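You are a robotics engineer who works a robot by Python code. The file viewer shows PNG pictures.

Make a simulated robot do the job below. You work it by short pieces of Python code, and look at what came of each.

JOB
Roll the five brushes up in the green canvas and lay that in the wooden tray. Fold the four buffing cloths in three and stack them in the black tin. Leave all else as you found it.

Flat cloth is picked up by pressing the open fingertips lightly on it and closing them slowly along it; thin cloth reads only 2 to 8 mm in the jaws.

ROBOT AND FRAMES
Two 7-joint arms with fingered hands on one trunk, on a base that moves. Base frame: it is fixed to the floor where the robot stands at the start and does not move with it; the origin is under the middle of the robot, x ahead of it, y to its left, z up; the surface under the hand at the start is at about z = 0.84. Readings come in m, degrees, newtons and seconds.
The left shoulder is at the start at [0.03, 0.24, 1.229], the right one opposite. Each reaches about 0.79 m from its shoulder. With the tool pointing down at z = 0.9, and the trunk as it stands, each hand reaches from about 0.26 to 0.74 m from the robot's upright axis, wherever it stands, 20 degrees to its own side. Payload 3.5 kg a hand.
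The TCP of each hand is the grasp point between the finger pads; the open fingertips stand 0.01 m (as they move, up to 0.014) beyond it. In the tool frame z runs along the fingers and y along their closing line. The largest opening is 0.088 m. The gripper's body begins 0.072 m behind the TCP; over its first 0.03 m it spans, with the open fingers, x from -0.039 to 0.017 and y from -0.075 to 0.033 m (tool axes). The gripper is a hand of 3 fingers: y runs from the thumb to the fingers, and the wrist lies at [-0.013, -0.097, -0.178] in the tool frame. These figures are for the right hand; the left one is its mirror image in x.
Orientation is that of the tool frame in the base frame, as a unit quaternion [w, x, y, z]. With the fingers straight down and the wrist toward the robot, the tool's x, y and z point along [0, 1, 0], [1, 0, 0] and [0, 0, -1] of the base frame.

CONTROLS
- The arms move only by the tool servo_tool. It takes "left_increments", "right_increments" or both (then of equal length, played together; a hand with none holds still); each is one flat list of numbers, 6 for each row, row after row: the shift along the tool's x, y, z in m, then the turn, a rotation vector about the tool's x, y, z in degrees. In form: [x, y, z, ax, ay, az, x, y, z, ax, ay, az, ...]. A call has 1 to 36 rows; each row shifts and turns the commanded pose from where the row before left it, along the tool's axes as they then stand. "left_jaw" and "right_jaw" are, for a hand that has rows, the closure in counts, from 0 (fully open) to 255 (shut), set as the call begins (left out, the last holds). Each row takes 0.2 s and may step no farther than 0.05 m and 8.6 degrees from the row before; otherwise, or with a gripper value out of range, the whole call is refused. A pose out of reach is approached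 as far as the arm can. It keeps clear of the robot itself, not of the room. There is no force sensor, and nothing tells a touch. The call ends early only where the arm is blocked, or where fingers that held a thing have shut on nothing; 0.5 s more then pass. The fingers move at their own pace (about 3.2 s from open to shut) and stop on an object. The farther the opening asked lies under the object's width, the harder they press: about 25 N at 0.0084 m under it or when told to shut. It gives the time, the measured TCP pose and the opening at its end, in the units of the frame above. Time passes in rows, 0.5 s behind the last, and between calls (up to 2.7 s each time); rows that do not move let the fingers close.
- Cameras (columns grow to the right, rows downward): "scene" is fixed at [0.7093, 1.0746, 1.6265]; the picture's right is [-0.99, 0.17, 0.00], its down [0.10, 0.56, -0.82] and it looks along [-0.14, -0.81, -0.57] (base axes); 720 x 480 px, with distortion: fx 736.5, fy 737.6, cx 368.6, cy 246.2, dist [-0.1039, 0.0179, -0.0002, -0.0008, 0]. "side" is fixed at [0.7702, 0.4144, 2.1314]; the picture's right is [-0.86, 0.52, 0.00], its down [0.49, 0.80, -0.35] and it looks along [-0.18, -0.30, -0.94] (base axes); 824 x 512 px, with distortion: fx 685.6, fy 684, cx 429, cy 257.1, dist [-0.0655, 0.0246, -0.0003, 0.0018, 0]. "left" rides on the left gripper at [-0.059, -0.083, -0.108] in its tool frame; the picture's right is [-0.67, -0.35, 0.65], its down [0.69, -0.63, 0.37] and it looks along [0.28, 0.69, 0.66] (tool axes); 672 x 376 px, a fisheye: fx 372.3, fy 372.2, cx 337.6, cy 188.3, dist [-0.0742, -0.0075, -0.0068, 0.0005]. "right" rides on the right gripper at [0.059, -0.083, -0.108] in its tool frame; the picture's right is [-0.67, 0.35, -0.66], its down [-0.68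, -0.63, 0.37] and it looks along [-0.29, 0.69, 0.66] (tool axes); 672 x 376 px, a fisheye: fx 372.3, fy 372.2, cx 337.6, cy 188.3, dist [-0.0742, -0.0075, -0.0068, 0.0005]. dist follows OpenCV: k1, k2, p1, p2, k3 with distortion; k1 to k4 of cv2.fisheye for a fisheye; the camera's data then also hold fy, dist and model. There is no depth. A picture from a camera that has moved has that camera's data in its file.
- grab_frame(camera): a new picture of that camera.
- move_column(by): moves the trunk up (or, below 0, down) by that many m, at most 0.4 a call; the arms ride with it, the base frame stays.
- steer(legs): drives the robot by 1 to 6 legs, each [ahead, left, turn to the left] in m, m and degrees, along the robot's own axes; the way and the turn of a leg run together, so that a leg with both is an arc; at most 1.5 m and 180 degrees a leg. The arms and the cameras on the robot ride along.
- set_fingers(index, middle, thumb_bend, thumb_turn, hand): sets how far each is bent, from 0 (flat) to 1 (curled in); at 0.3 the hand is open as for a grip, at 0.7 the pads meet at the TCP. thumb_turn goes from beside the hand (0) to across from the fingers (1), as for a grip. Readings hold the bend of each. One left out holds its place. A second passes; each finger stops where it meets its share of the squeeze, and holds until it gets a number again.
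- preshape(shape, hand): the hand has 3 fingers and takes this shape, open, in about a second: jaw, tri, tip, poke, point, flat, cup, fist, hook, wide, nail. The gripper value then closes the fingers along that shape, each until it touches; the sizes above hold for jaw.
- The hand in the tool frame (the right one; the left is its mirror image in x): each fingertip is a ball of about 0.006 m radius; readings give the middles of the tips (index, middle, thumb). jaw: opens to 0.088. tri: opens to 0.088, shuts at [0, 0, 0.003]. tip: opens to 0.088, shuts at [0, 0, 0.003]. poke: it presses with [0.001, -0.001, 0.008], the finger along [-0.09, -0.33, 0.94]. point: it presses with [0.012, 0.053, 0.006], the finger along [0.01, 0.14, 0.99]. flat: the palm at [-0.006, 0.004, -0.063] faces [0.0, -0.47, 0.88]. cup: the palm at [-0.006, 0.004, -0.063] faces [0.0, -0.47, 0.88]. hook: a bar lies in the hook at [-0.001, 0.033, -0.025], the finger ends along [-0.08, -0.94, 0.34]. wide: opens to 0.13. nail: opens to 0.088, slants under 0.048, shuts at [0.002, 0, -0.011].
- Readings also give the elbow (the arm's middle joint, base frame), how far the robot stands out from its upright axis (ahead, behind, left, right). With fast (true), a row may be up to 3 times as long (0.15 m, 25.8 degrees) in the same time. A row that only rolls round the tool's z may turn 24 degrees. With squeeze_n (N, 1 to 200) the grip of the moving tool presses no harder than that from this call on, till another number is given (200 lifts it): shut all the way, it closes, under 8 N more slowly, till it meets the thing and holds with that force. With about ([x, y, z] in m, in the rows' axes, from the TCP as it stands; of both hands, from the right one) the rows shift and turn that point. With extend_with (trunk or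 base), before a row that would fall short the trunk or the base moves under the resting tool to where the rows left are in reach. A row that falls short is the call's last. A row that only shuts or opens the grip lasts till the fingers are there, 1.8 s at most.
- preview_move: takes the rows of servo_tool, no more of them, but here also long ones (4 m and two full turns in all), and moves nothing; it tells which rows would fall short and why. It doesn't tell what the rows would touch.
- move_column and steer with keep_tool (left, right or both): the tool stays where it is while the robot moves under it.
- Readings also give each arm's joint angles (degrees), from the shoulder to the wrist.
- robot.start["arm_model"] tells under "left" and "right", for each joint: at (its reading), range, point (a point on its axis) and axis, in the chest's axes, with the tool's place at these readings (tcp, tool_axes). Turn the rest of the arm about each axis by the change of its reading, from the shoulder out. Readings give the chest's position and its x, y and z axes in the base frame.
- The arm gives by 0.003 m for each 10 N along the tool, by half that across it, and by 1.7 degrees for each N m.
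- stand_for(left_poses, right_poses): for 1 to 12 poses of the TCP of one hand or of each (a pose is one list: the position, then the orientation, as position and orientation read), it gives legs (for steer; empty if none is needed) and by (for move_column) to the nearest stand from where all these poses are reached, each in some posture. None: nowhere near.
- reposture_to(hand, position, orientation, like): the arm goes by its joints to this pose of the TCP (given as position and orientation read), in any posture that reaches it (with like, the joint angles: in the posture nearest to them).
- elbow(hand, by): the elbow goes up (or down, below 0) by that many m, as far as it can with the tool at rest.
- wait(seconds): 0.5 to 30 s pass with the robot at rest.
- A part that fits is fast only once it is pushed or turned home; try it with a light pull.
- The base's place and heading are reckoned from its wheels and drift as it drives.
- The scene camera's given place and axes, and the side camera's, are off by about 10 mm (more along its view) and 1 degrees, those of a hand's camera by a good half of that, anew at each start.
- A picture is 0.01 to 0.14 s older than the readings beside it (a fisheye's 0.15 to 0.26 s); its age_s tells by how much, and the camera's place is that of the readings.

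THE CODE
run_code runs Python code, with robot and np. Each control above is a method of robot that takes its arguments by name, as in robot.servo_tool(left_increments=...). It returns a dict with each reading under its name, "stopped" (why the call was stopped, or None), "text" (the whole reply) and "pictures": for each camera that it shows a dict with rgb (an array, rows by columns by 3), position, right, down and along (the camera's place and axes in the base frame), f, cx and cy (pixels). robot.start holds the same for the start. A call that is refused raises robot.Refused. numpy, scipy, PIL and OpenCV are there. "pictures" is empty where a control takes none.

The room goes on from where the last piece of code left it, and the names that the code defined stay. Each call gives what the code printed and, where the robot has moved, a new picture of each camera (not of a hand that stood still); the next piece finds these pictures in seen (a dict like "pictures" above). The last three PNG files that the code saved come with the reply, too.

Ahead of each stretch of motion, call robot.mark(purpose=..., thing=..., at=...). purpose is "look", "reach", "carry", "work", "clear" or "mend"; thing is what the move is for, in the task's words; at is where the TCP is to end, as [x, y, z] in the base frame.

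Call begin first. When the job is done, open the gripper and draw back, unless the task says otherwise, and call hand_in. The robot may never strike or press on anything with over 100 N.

Request:
begin()

```text
The code runs in /workdir/runs/start0.
t: 0.0
left_position: [0.4081, 0.3549, 0.9988]
left_orientation: [0.001, 0.707, 0.707, -0.001]
left_grip_width: 0.0878
left_shape: jaw
left_bend: [0.3, 0.3, 0.3, 0.97]
left_fingertips: [[-0.0051, 0.0483, 0.0016], [0.0093, 0.0501, 0.0028], [0.0008, -0.0502, 0.0008]]
left_joint angles: [6.3, 63.4, 0.9, 127.8, 76.9, -93.7, 63.5]
left_elbow: [0.074, 0.509, 1.096]
right_position: [0.4543, -0.1079, 0.9741]
right_orientation: [0.0, 0.707, 0.707, -0.001]
right_grip_width: 0.0876
right_shape: jaw
right_bend: [0.3, 0.3, 0.3, 0.97]
right_fingertips: [[0.0053, 0.0494, 0.002], [-0.0092, 0.0491, 0.0027], [-0.0005, -0.0507, 0.0013]]
right_joint angles: [23.8, -7.4, -11.0, 118.7, 32.3, -128.9, 57.8]
right_elbow: [0.155, -0.185, 0.958]
trunk travel left (down, up): [-0.306, 0.149]
robot x, y, heading: [-0.0007, -0.0007, -0.0]
stands out: [0.52, 0.23, 0.59, 0.3]
chest position: [-0.0099, 0.0017, 1.2306]
chest axes: [[0.9981, -0.0001, -0.0617], [0.0, 1.0, -0.0014], [0.0617, 0.0014, 0.9981]]
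at 0 s; pictures: scene, right, left, side
```

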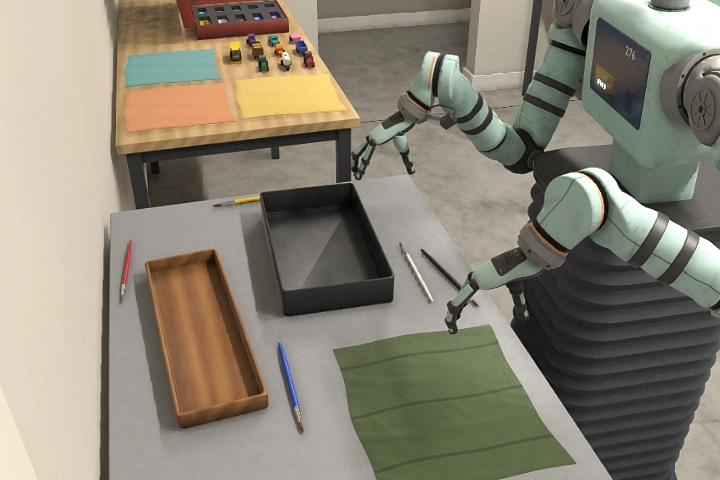

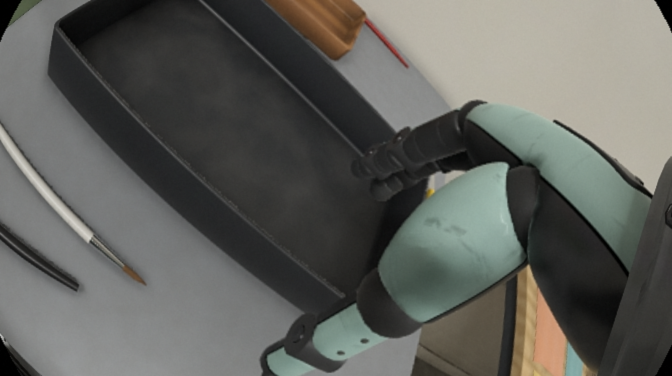

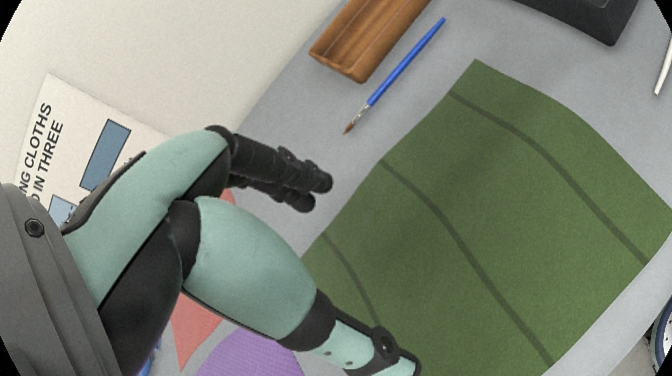

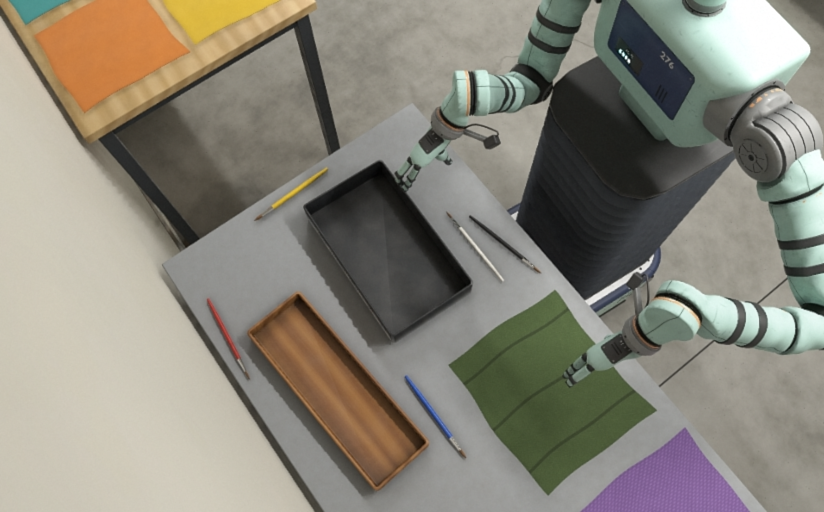

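```python
import cv2, json
from PIL import Image
print(robot.start.keys())
print(robot.start['arm_model'])
P=robot.start['pictures']
for k,v in P.items():
    print(k,{a:(b if a!='rgb' else b.shape) for a,b in v.items()})
def up(im,name,s=2,box=None):
    if box: im=im[box[1]:box[3],box[0]:box[2]]
    Image.fromarray(cv2.resize(im,None,fx=s,fy=s,interpolation=cv2.INTER_CUBIC)).save(name)
up(P['scene']['rgb'],'a.png',2)
up(P['side']['rgb'],'b.png',2)
up(P['left']['rgb'],'c.png',2)
print([a for a in dir(robot) if not a.startswith('_')])
```

```text
dict_keys(['stopped', 'text', 't', 'left_position', 'left_orientation', 'left_grip_width', 'left_shape', 'left_bend', 'left_fingertips', 'left_joint angles', 'left_elbow', 'right_position', 'right_orientation', 'right_grip_width', 'right_shape', 'right_bend', 'right_fingertips', 'right_joint angles', 'right_elbow', 'trunk travel left (down, up)', 'robot x, y, heading', 'stands out', 'chest position', 'chest axes', 'pictures', 'arm_model'])
{'left': {'at': [6.29, 63.45, 0.89, 127.79, 76.93, -93.68, 63.51], 'range': [[-66.0, 170.0], [-23.0, 147.0], [-147.0, 147.0], [2.0, 144.0], [-164.0, 164.0], [-164.0, 164.0], [-172.0, 172.0]], 'point': [[0.0379, 0.1713, 0.0013], [0.0401, 0.2387, 0.0015], [0.047, 0.3194, -0.0384], [0.0917, 0.5071, -0.128], [0.1785, 0.4751, -0.1025], [0.3219, 0.3647, -0.0315], [0.3577, 0.3648, -0.0732]], 'axis': [[0.0006, -0.9549, -0.2968], [0.9938, -0.0324, 0.1062], [-0.0764, -0.8939, 0.4417], [0.096, -0.4475, -0.8891], [-0.7375, 0.5679, -0.3655], [-0.9139, -0.3863, -0.1244], [-0.6506, -0.0003, 0.7595]], 'slides': [False, False, False, False, False, False, False], 'tcp': [0.4297, 0.3521, -0.2029], 'tool_axes': [[-0.0001, 1.0, 0.0002], [0.998, 0.0001, 0.0625], [0.0625, 0.0003, -0.998]]}, 'right': {'at': [23.77,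 -7.42, -11.01, 118.67, 32.32, -128.93, 57.82], 'range': [[-66.0, 170.0], [-23.0, 147.0], [-147.0, 147.0], [2.0, 144.0], [-164.0, 164.0], [-164.0, 164.0], [-172.0, 172.0]], 'point': [[0.0379, -0.1747, 0.0009], [0.046, -0.2416, 0.0024], [0.0792, -0.2277, -0.0805], [0.1818, -0.1867, -0.2623], [0.2564, -0.1609, -0.2078], [0.3697, -0.1234, -0.0544], [0.4055, -0.1234, -0.0962]], 'axis': [[-0.0004, -0.9557, 0.2942], [-0.9145, -0.1187, -0.3867], [0.3679, 0.1532, -0.9171], [0.3396, -0.9403, -0.0209], [0.583, 0.193, 0.7892], [0.8818, -0.4619, 0.0953], [0.6498, 0.0007, -0.7601]], 'slides': [False, False, False, False, False, False, False], 'tcp': [0.4774, -0.1105, -0.2259], 'tool_axes': [[0.0006, 1.0, 0.0014], [0.9981, -0.0007, 0.0614], [0.0614, 0.0014, -0.9981]]}}
scene {'position': array([0.7093, 1.0746, 1.6265]), 'right': array([-0.9857,  0.1683,  0.    ]), 'down': array([ 0.096 ,  0.5623, -0.8214]), 'along': array([-0.1383, -0.8096, -0.5704]), 'f': 736.5, 'cx': 368.6, 'cy': 246.2, 'fy': 737.6, 'dist': array([-0.1039,  0.0179, -0.0002, -0.0008,  0.    ]), 'model': 'radial', 'age_s': 0.03, 'rgb': (480, 720, 3)}
right {'position': array([ 0.3711, -0.0493,  1.082 ]), 'right': array([ 0.3506, -0.6695,  0.6548]), 'down': array([-0.6315, -0.6854, -0.3625]), 'along': array([ 0.6915, -0.2864, -0.6631]), 'f': 372.3, 'cx': 337.6, 'cy': 188.3, 'fy': 372.2, 'dist': array([-0.0742, -0.0075, -0.0068,  0.0005]), 'model': 'fisheye', 'age_s': 0.19, 'rgb': (376, 672, 3)}
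left {'position': array([0.3257, 0.2967, 1.1065]), 'right': array([-0.3504, -0.6714, -0.6531]), 'down': array([-0.6306,  0.6847, -0.3655]), 'along': array([ 0.6926,  0.2838, -0.6632]), 'f': 372.3, 'cx': 337.6, 'cy': 188.3, 'fy': 372.2, 'dist': array([-0.0742, -0.0075, -0.0068,  0.0005]), 'model': 'fisheye', 'age_s': 0.202, 'rgb': (376, 672, 3)}
side {'position': array([0.7702, 0.4144, 2.1314]), 'right': array([-0.8555,  0.5177,  0.    ]), 'down': array([ 0.4855,  0.8022, -0.3475]), 'along': array([-0.1799, -0.2973, -0.9377]), 'f': 685.6, 'cx': 429.0, 'cy': 257.1, 'fy': 684.0, 'dist': array([-0.0655,  0.0246, -0.0003,  0.0018,  0.    ]), 'model': 'radial', 'age_s': 0.038, 'rgb': (512, 824, 3)}
['Refused', 'start']
at 0 s; pictures: a.png, b.png, c.png
```

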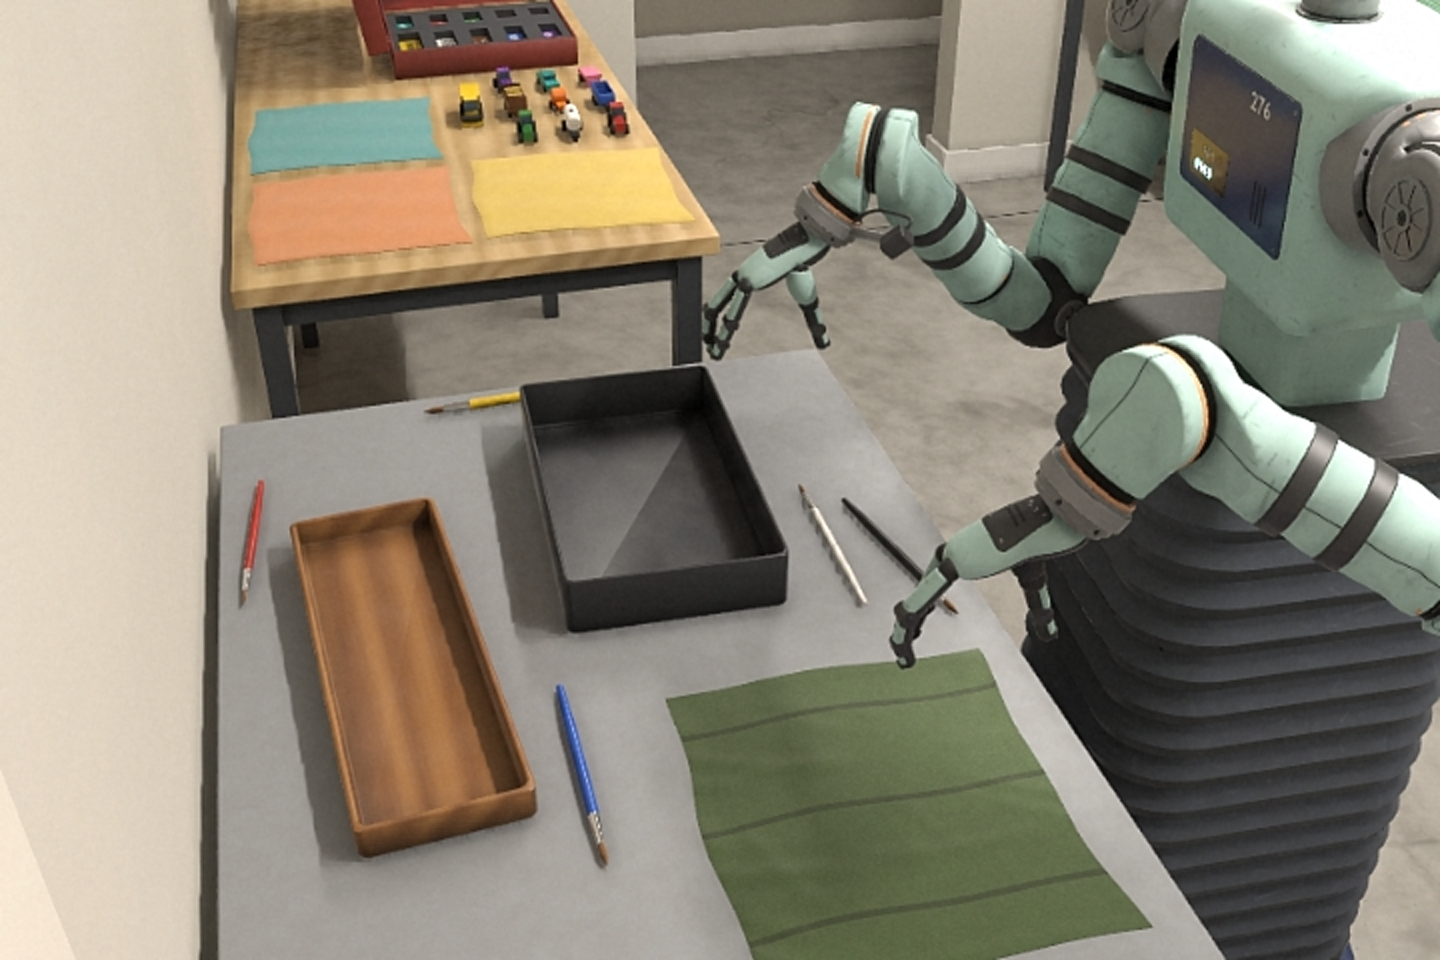

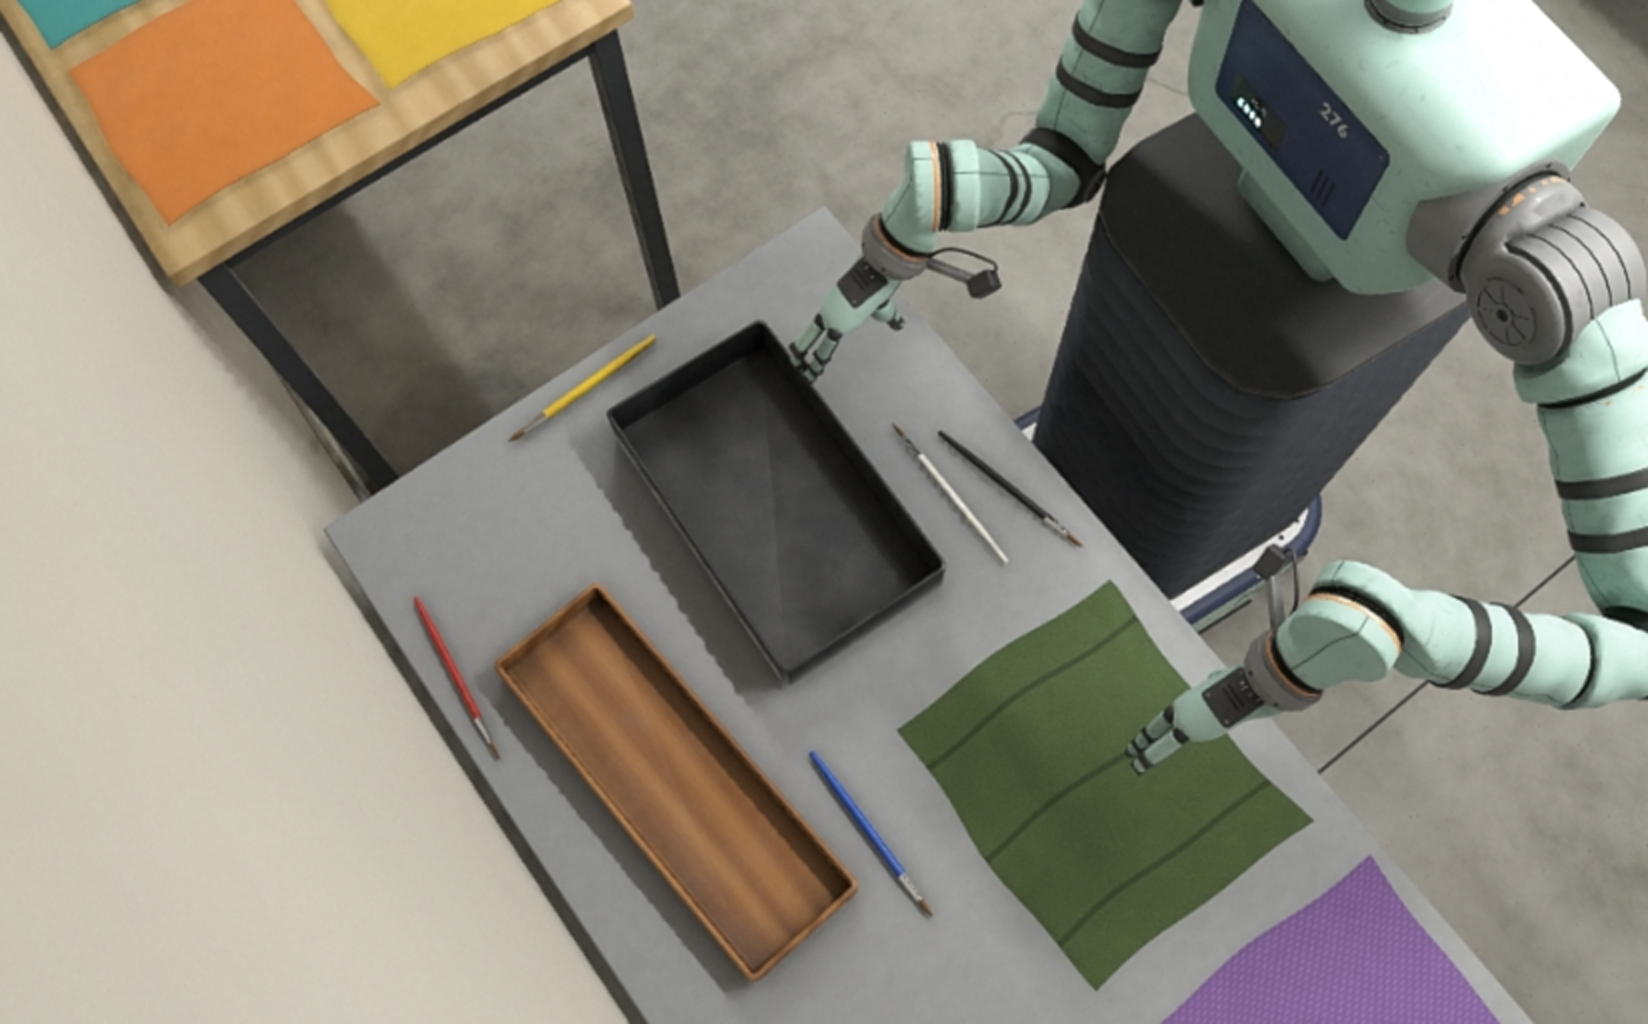

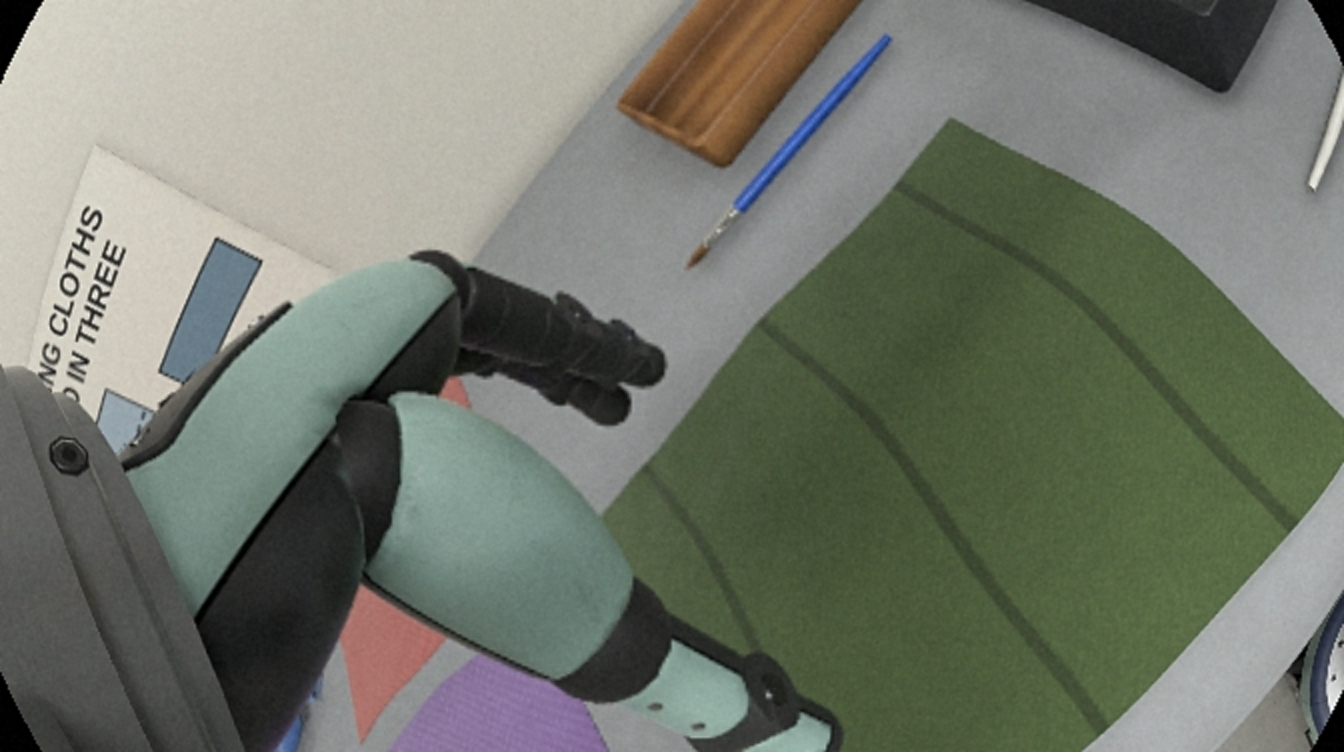

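```python
from scipy.spatial.transform import Rotation as Rot, Slerp
def camK(c): return np.array([[c['f'],0,c['cx']],[0,c['fy'],c['cy']],[0,0,1.]])
def camR(c):
    R=np.array([c['right'],c['down'],c['along']],float)
    u,s,vt=np.linalg.svd(R); return u@vt
def proj(c,X):
    X=np.atleast_2d(np.asarray(X,float)); Y=(X-c['position'])@camR(c).T
    d=c['dist']
    if c['model']=='fisheye':
        r=np.hypot(Y[:,0],Y[:,1]); th=np.arctan2(r,Y[:,2])
        td=th*(1+d[0]*th**2+d[1]*th**4+d[2]*th**6+d[3]*th**8)
        s=td/np.maximum(r,1e-9); x=Y[:,0]*s;y=Y[:,1]*s
        bad=th>1.35
    else:
        x0=Y[:,0]/Y[:,2];y0=Y[:,1]/Y[:,2];r2=x0**2+y0**2
        k=1+d[0]*r2+d[1]*r2**2+d[4]*r2**3
        x=x0*k+2*d[2]*x0*y0+d[3]*(r2+2*x0**2); y=y0*k+d[2]*(r2+2*y0**2)+2*d[3]*x0*y0
        bad=(Y[:,2]<=0)|(r2>1.2)
    uv=np.c_[c['f']*x+c['cx'],c['fy']*y+c['cy']]
    uv[bad]=-1000
    return uv
def ray(c,uv):
    uv=np.atleast_2d(np.asarray(uv,float))
    if c['model']=='fisheye':
        x=(uv[:,0]-c['cx'])/c['f'];y=(uv[:,1]-c['cy'])/c['fy'];td=np.hypot(x,y);th=td.copy();d=c['dist']
        for _ in range(30):
            f=th*(1+d[0]*th**2+d[1]*th**4+d[2]*th**6+d[3]*th**8)-td
            th-=f/(1+3*d[0]*th**2+5*d[1]*th**4+7*d[2]*th**6+9*d[3]*th**8)
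        s=np.sin(th)/np.maximum(td,1e-9); Y=np.c_[x*s,y*s,np.cos(th)]
    else:
        p=cv2.undistortPointsIter(uv.reshape(-1,1,2),camK(c),np.array(c['dist']),None,None,(cv2.TERM_CRITERIA_COUNT,50,0)).reshape(-1,2)
        Y=np.c_[p,np.ones(len(p))]; Y/=np.linalg.norm(Y,axis=1)[:,None]
    return Y@camR(c)
def onz(c,uv,z=0.84):
    d=ray(c,uv); t=(z-c['position'][2])/d[:,2]; return c['position']+d*t[:,None]
def tri(obs):
    A=np.zeros((3,3));b=np.zeros(3)
    for c,uv in obs:
        d=ray(c,uv)[0];M=np.eye(3)-np.outer(d,d);A+=M;b+=M@c['position']
    X=np.linalg.solve(A,b)
    return X,[float(np.linalg.norm(np.cross(X-c['position'],ray(c,uv)[0]))) for c,uv in obs]
def ortho(c,x0,x1,y0,y1,z=0.84,res=0.001,grid=0.05,name=None):
    # up = +x, left = +y
    xs=np.arange(x1,x0,-res);ys=np.arange(y1,y0,-res)
    X,Y=np.meshgrid(xs,ys,indexing='ij')
    uv=proj(c,np.c_[X.ravel(),Y.ravel(),np.full(X.size,z)]).reshape(X.shape+(2,)).astype(np.float32)
    im=cv2.remap(np.ascontiguousarray(c['rgb']),uv[...,0],uv[...,1],cv2.INTER_CUBIC)
    if grid:
        ov=im.copy()
        for x in np.arange(np.ceil(x0/grid)*grid,x1,grid):
            r=int(round((x1-x)/res));cv2.line(ov,(0,r),(im.shape[1],r),(255,255,255),1)
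        for y in np.arange(np.ceil(y0/grid)*grid,y1,grid):
            k=int(round((y1-y)/res));cv2.line(ov,(k,0),(k,im.shape[0]),(255,255,255),1)
        im=cv2.addWeighted(im,0.75,ov,0.25,0)
        for x in np.arange(np.ceil(x0/grid)*grid,x1,grid):
            r=int(round((x1-x)/res));cv2.putText(im,'%.2f'%x,(2,r-2),0,0.4,(255,255,0),1)
        for y in np.arange(np.ceil(y0/grid)*grid,y1,grid):
            k=int(round((y1-y)/res));cv2.putText(im,'%.2f'%y,(k+2,12),0,0.4,(255,255,0),1)
    if name: Image.fromarray(im).save(name)
    return im
np.set_printoptions(precision=4,suppress=True,linewidth=160)
ortho(P['side'],0.2,1.0,-0.4,0.9,name='a.png')
ortho(P['scene'],0.2,1.0,-0.4,0.9,name='b.png')
ortho(P['left'],0.2,1.0,-0.0,1.5,name='c.png')
```

```text
at 0 s; pictures: a.png, b.png, c.png
```

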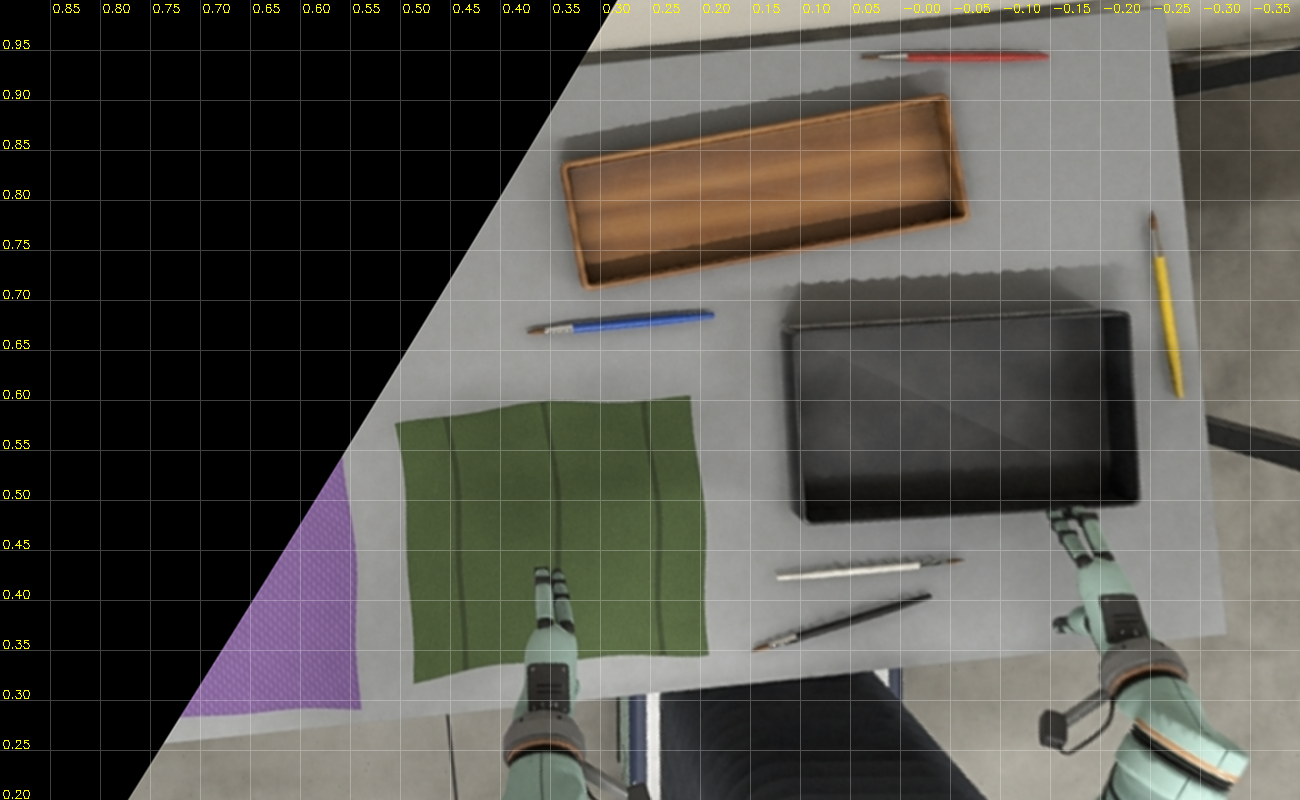

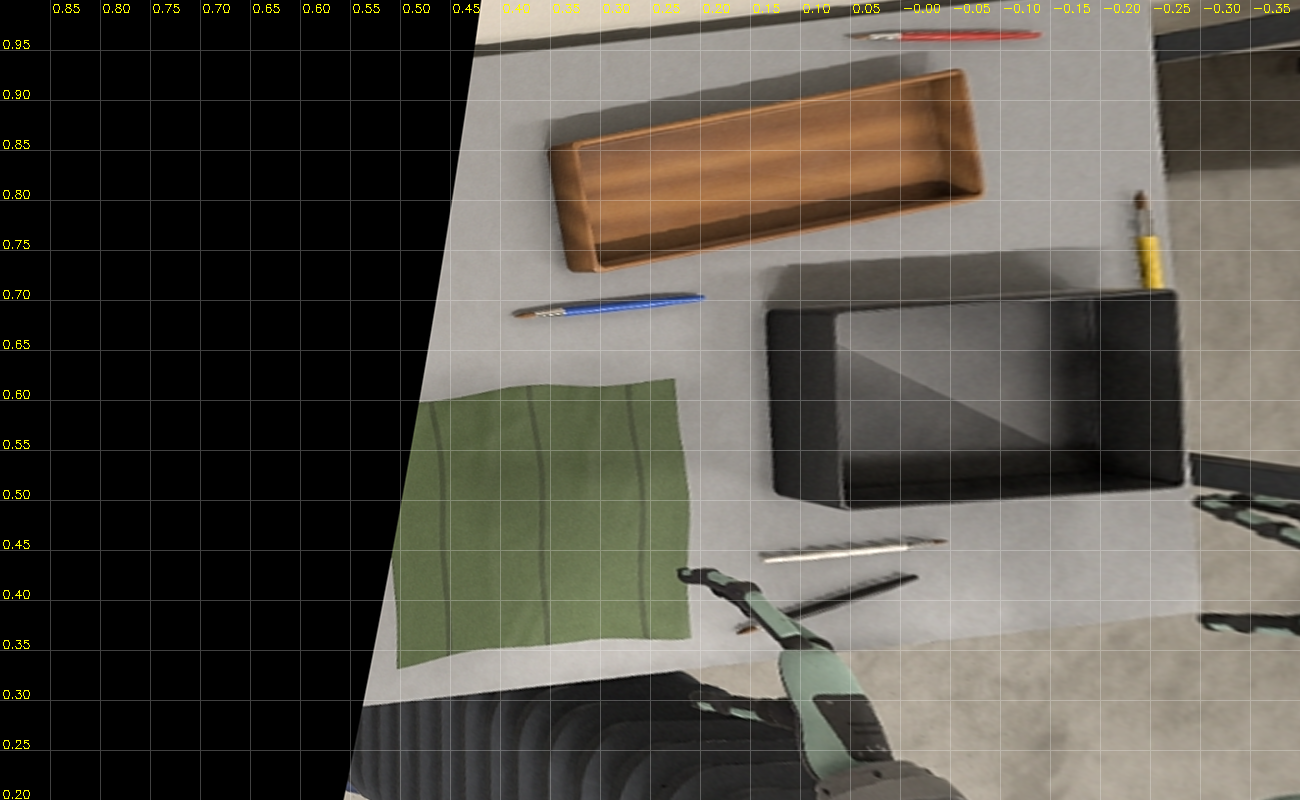

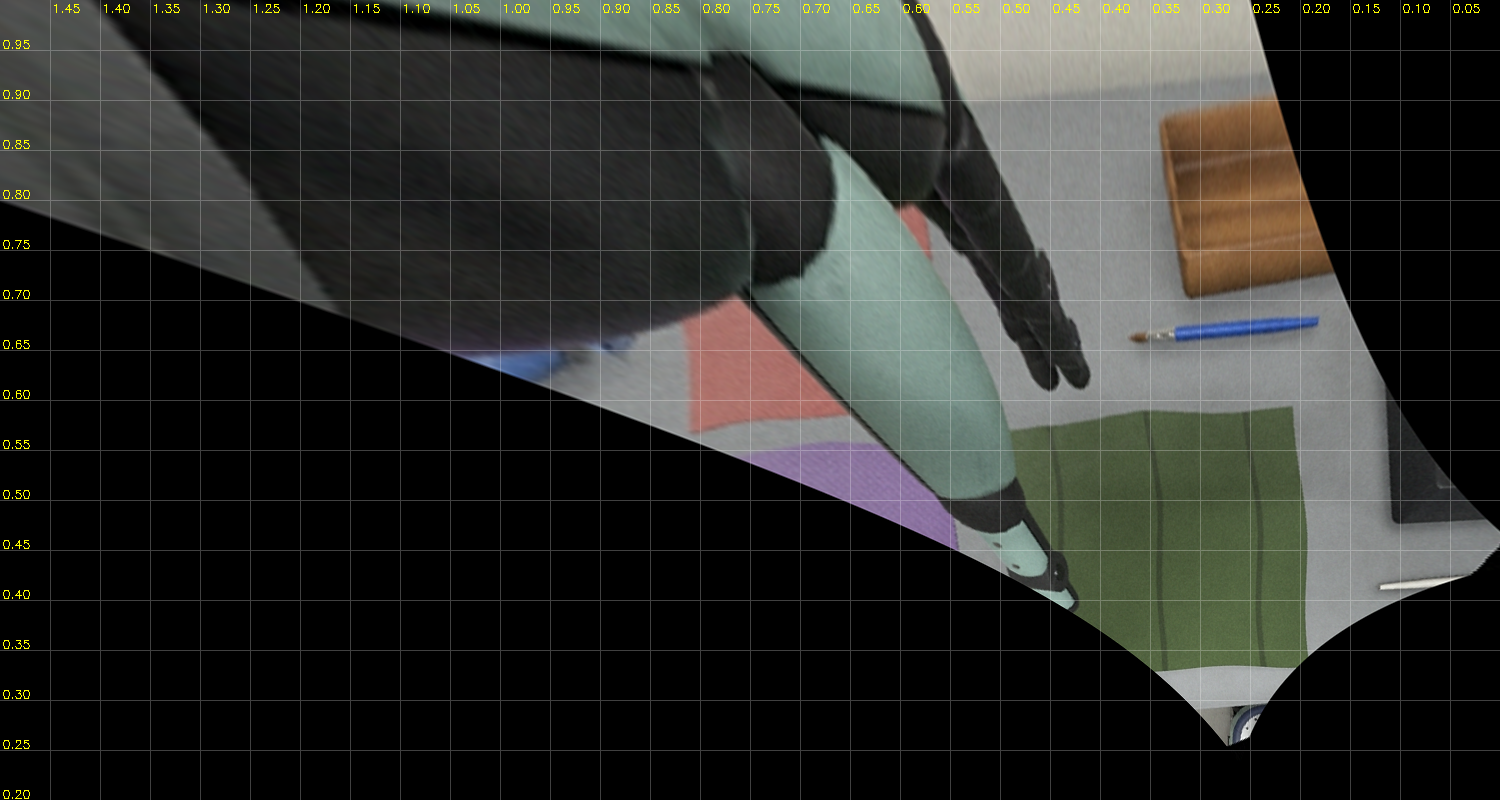

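```python
def q2R(q): return Rot.from_quat([q[1],q[2],q[3],q[0]]).as_matrix()
def R2q(R):
    q=Rot.from_matrix(R).as_quat(); return [float(q[3]),float(q[0]),float(q[1]),float(q[2])]
def tips(r,h):
    return np.array(r[h+'_position'])+np.array(r[h+'_fingertips'])@q2R(r[h+'_orientation']).T
def crops(items,name,half=20,s=8,cols=4):
    # items: (cam, (u,v), label[, marks])
    tiles=[]
    for it in items:
        c,(u,v),lab=it[:3]
        u0=int(round(u))-half;v0=int(round(v))-half
        im=cv2.copyMakeBorder(np.ascontiguousarray(c['rgb']),100,100,100,100,cv2.BORDER_CONSTANT)[v0+100:v0+100+2*half,u0+100:u0+100+2*half]
        t=cv2.resize(im,None,fx=s,fy=s,interpolation=cv2.INTER_CUBIC)
        st=10 if half<=40 else 20
        for k in range(-(-u0//st)*st,u0+2*half,st):
            x=int((k-u0+0.5)*s);cv2.line(t,(x,0),(x,8),(255,255,0),1);cv2.putText(t,str(k),(x-10,20),0,0.4,(255,255,0),1)
        for k in range(-(-v0//st)*st,v0+2*half,st):
            y=int((k-v0+0.5)*s);cv2.line(t,(0,y),(8,y),(255,255,0),1);cv2.putText(t,str(k),(10,y+4),0,0.4,(255,255,0),1)
        for m in (it[3] if len(it)>3 else [(u,v)]):
            cv2.drawMarker(t,(int((m[0]-u0+0.5)*s),int((m[1]-v0+0.5)*s)),(255,0,255),cv2.MARKER_CROSS,9,1)
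        cv2.putText(t,lab,(30,t.shape[0]-8),0,0.5,(0,255,255),1)
        cv2.rectangle(t,(0,0),(t.shape[1]-1,t.shape[0]-1),(0,0,0),1)
        tiles.append(t)
    while len(tiles)%cols: tiles.append(np.zeros_like(tiles[0]))
    Image.fromarray(np.vstack([np.hstack(tiles[i:i+cols]) for i in range(0,len(tiles),cols)])).save(name)
S0=robot.start
items=[]
for cn in ['scene','side']:
    for h in ['left','right']:
        uv=proj(P[cn],tips(S0,h))
        items.append((P[cn],uv[:2].mean(0),cn+h+' fingers',uv)); items.append((P[cn],uv[2],cn+h+' thumb',uv))
        print(cn,h,uv)
for h in ['left','right']:
    uv=proj(P[h],tips(S0,h)); print(h,uv)
    items.append((P[h],uv[:2].mean(0),h+' fingers',uv)); items.append((P[h],uv[2],h+' thumb',uv))
crops(items,'a.png',half=30,s=6)
```

```text
scene left [[463.8961 309.9831]
 [465.4611 317.7458]
 [535.2934 304.1834]]
scene right [[371.0341 167.8419]
 [369.8577 164.438 ]
 [423.2985 161.664 ]]
side left [[569.9952 370.7013]
 [573.9296 378.7083]
 [619.6047 343.5043]]
side right [[407.9368 182.1952]
 [404.1865 176.4003]
 [451.5307 155.3386]]
left [[316.5985 175.5347]
 [298.2787 194.4487]
 [397.2893 366.7993]]
right [[358.593  173.1552]
 [376.4562 194.4131]
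 [276.677  365.2386]]
at 0 s; pictures: a.png
```

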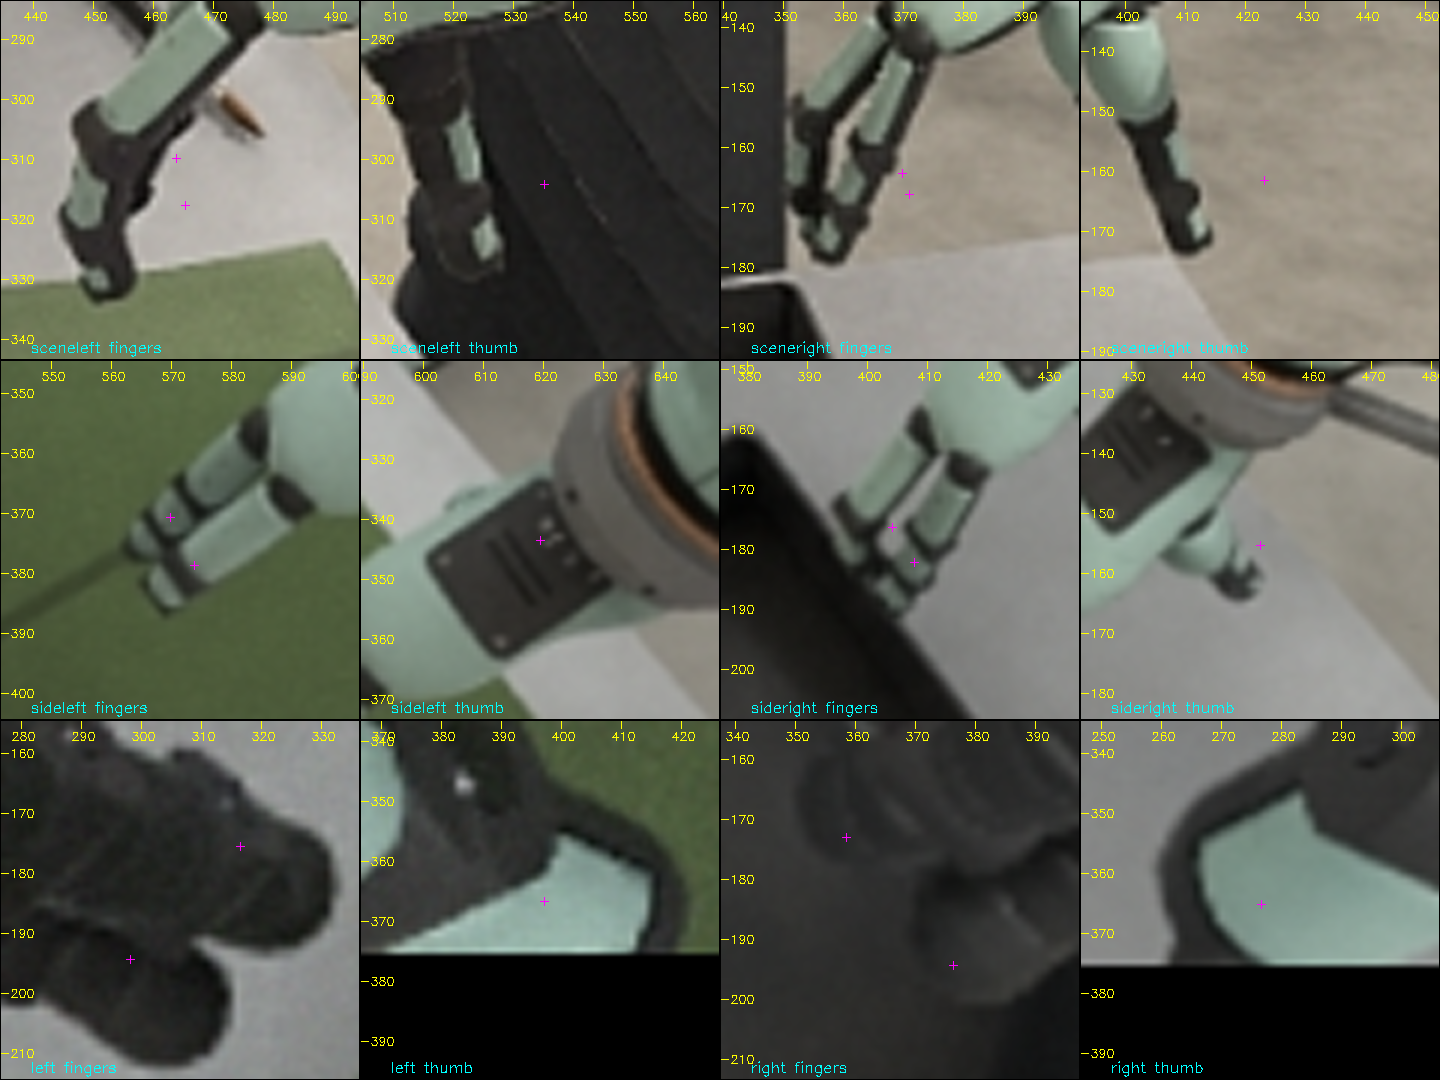

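```python
f0={
'cv_fr':{'scene':(333.2,349.2),'side':(449,365.5),'left':(475,58.5)},
'cv_nr':{'scene':(489.5,324),'side':(555.3,290)},
'cv_nl':{'scene':(576,463.5),'side':(656.5,410.3)},
'blue_end':{'scene':(280,342.5),'side':(406,376),'left':(444,18)},
'blue_tip':{'scene':(302,432.5),'side':(465,457.5),'left':(343,134)},
'white_end':{'scene':(431.5,301.5),'side':(502.5,280.5),'left':(656,94)},
'white_tip':{'scene':(400,242),'side':(447,211.5),'right':(145,284)},
'black_end':{'scene':(422,250),'side':(469.5,216),'right':(78,289)},
'red_end':{'scene':(130.5,240.5),'side':(208.5,298.5),'right':(408,67)},
'red_tip':{'scene':(120.5,302.5),'side':(248.5,379)},
'tab_fr':{'scene':(110,213),'side':(162,264)},
'tab_nr':{'scene':(409,174),'side':(412,102.5)},
'yel_tip':{'scene':(212,205.5),'side':(254.5,220)},
}
items=[(P[c],uv,k+' '+c) for k,v in f0.items() for c,uv in v.items()]
crops(items[:16],'a.png',half=15,s=11)
crops(items[16:],'b.png',half=15,s=11)
```

```text
at 0 s; pictures: a.png, b.png
```

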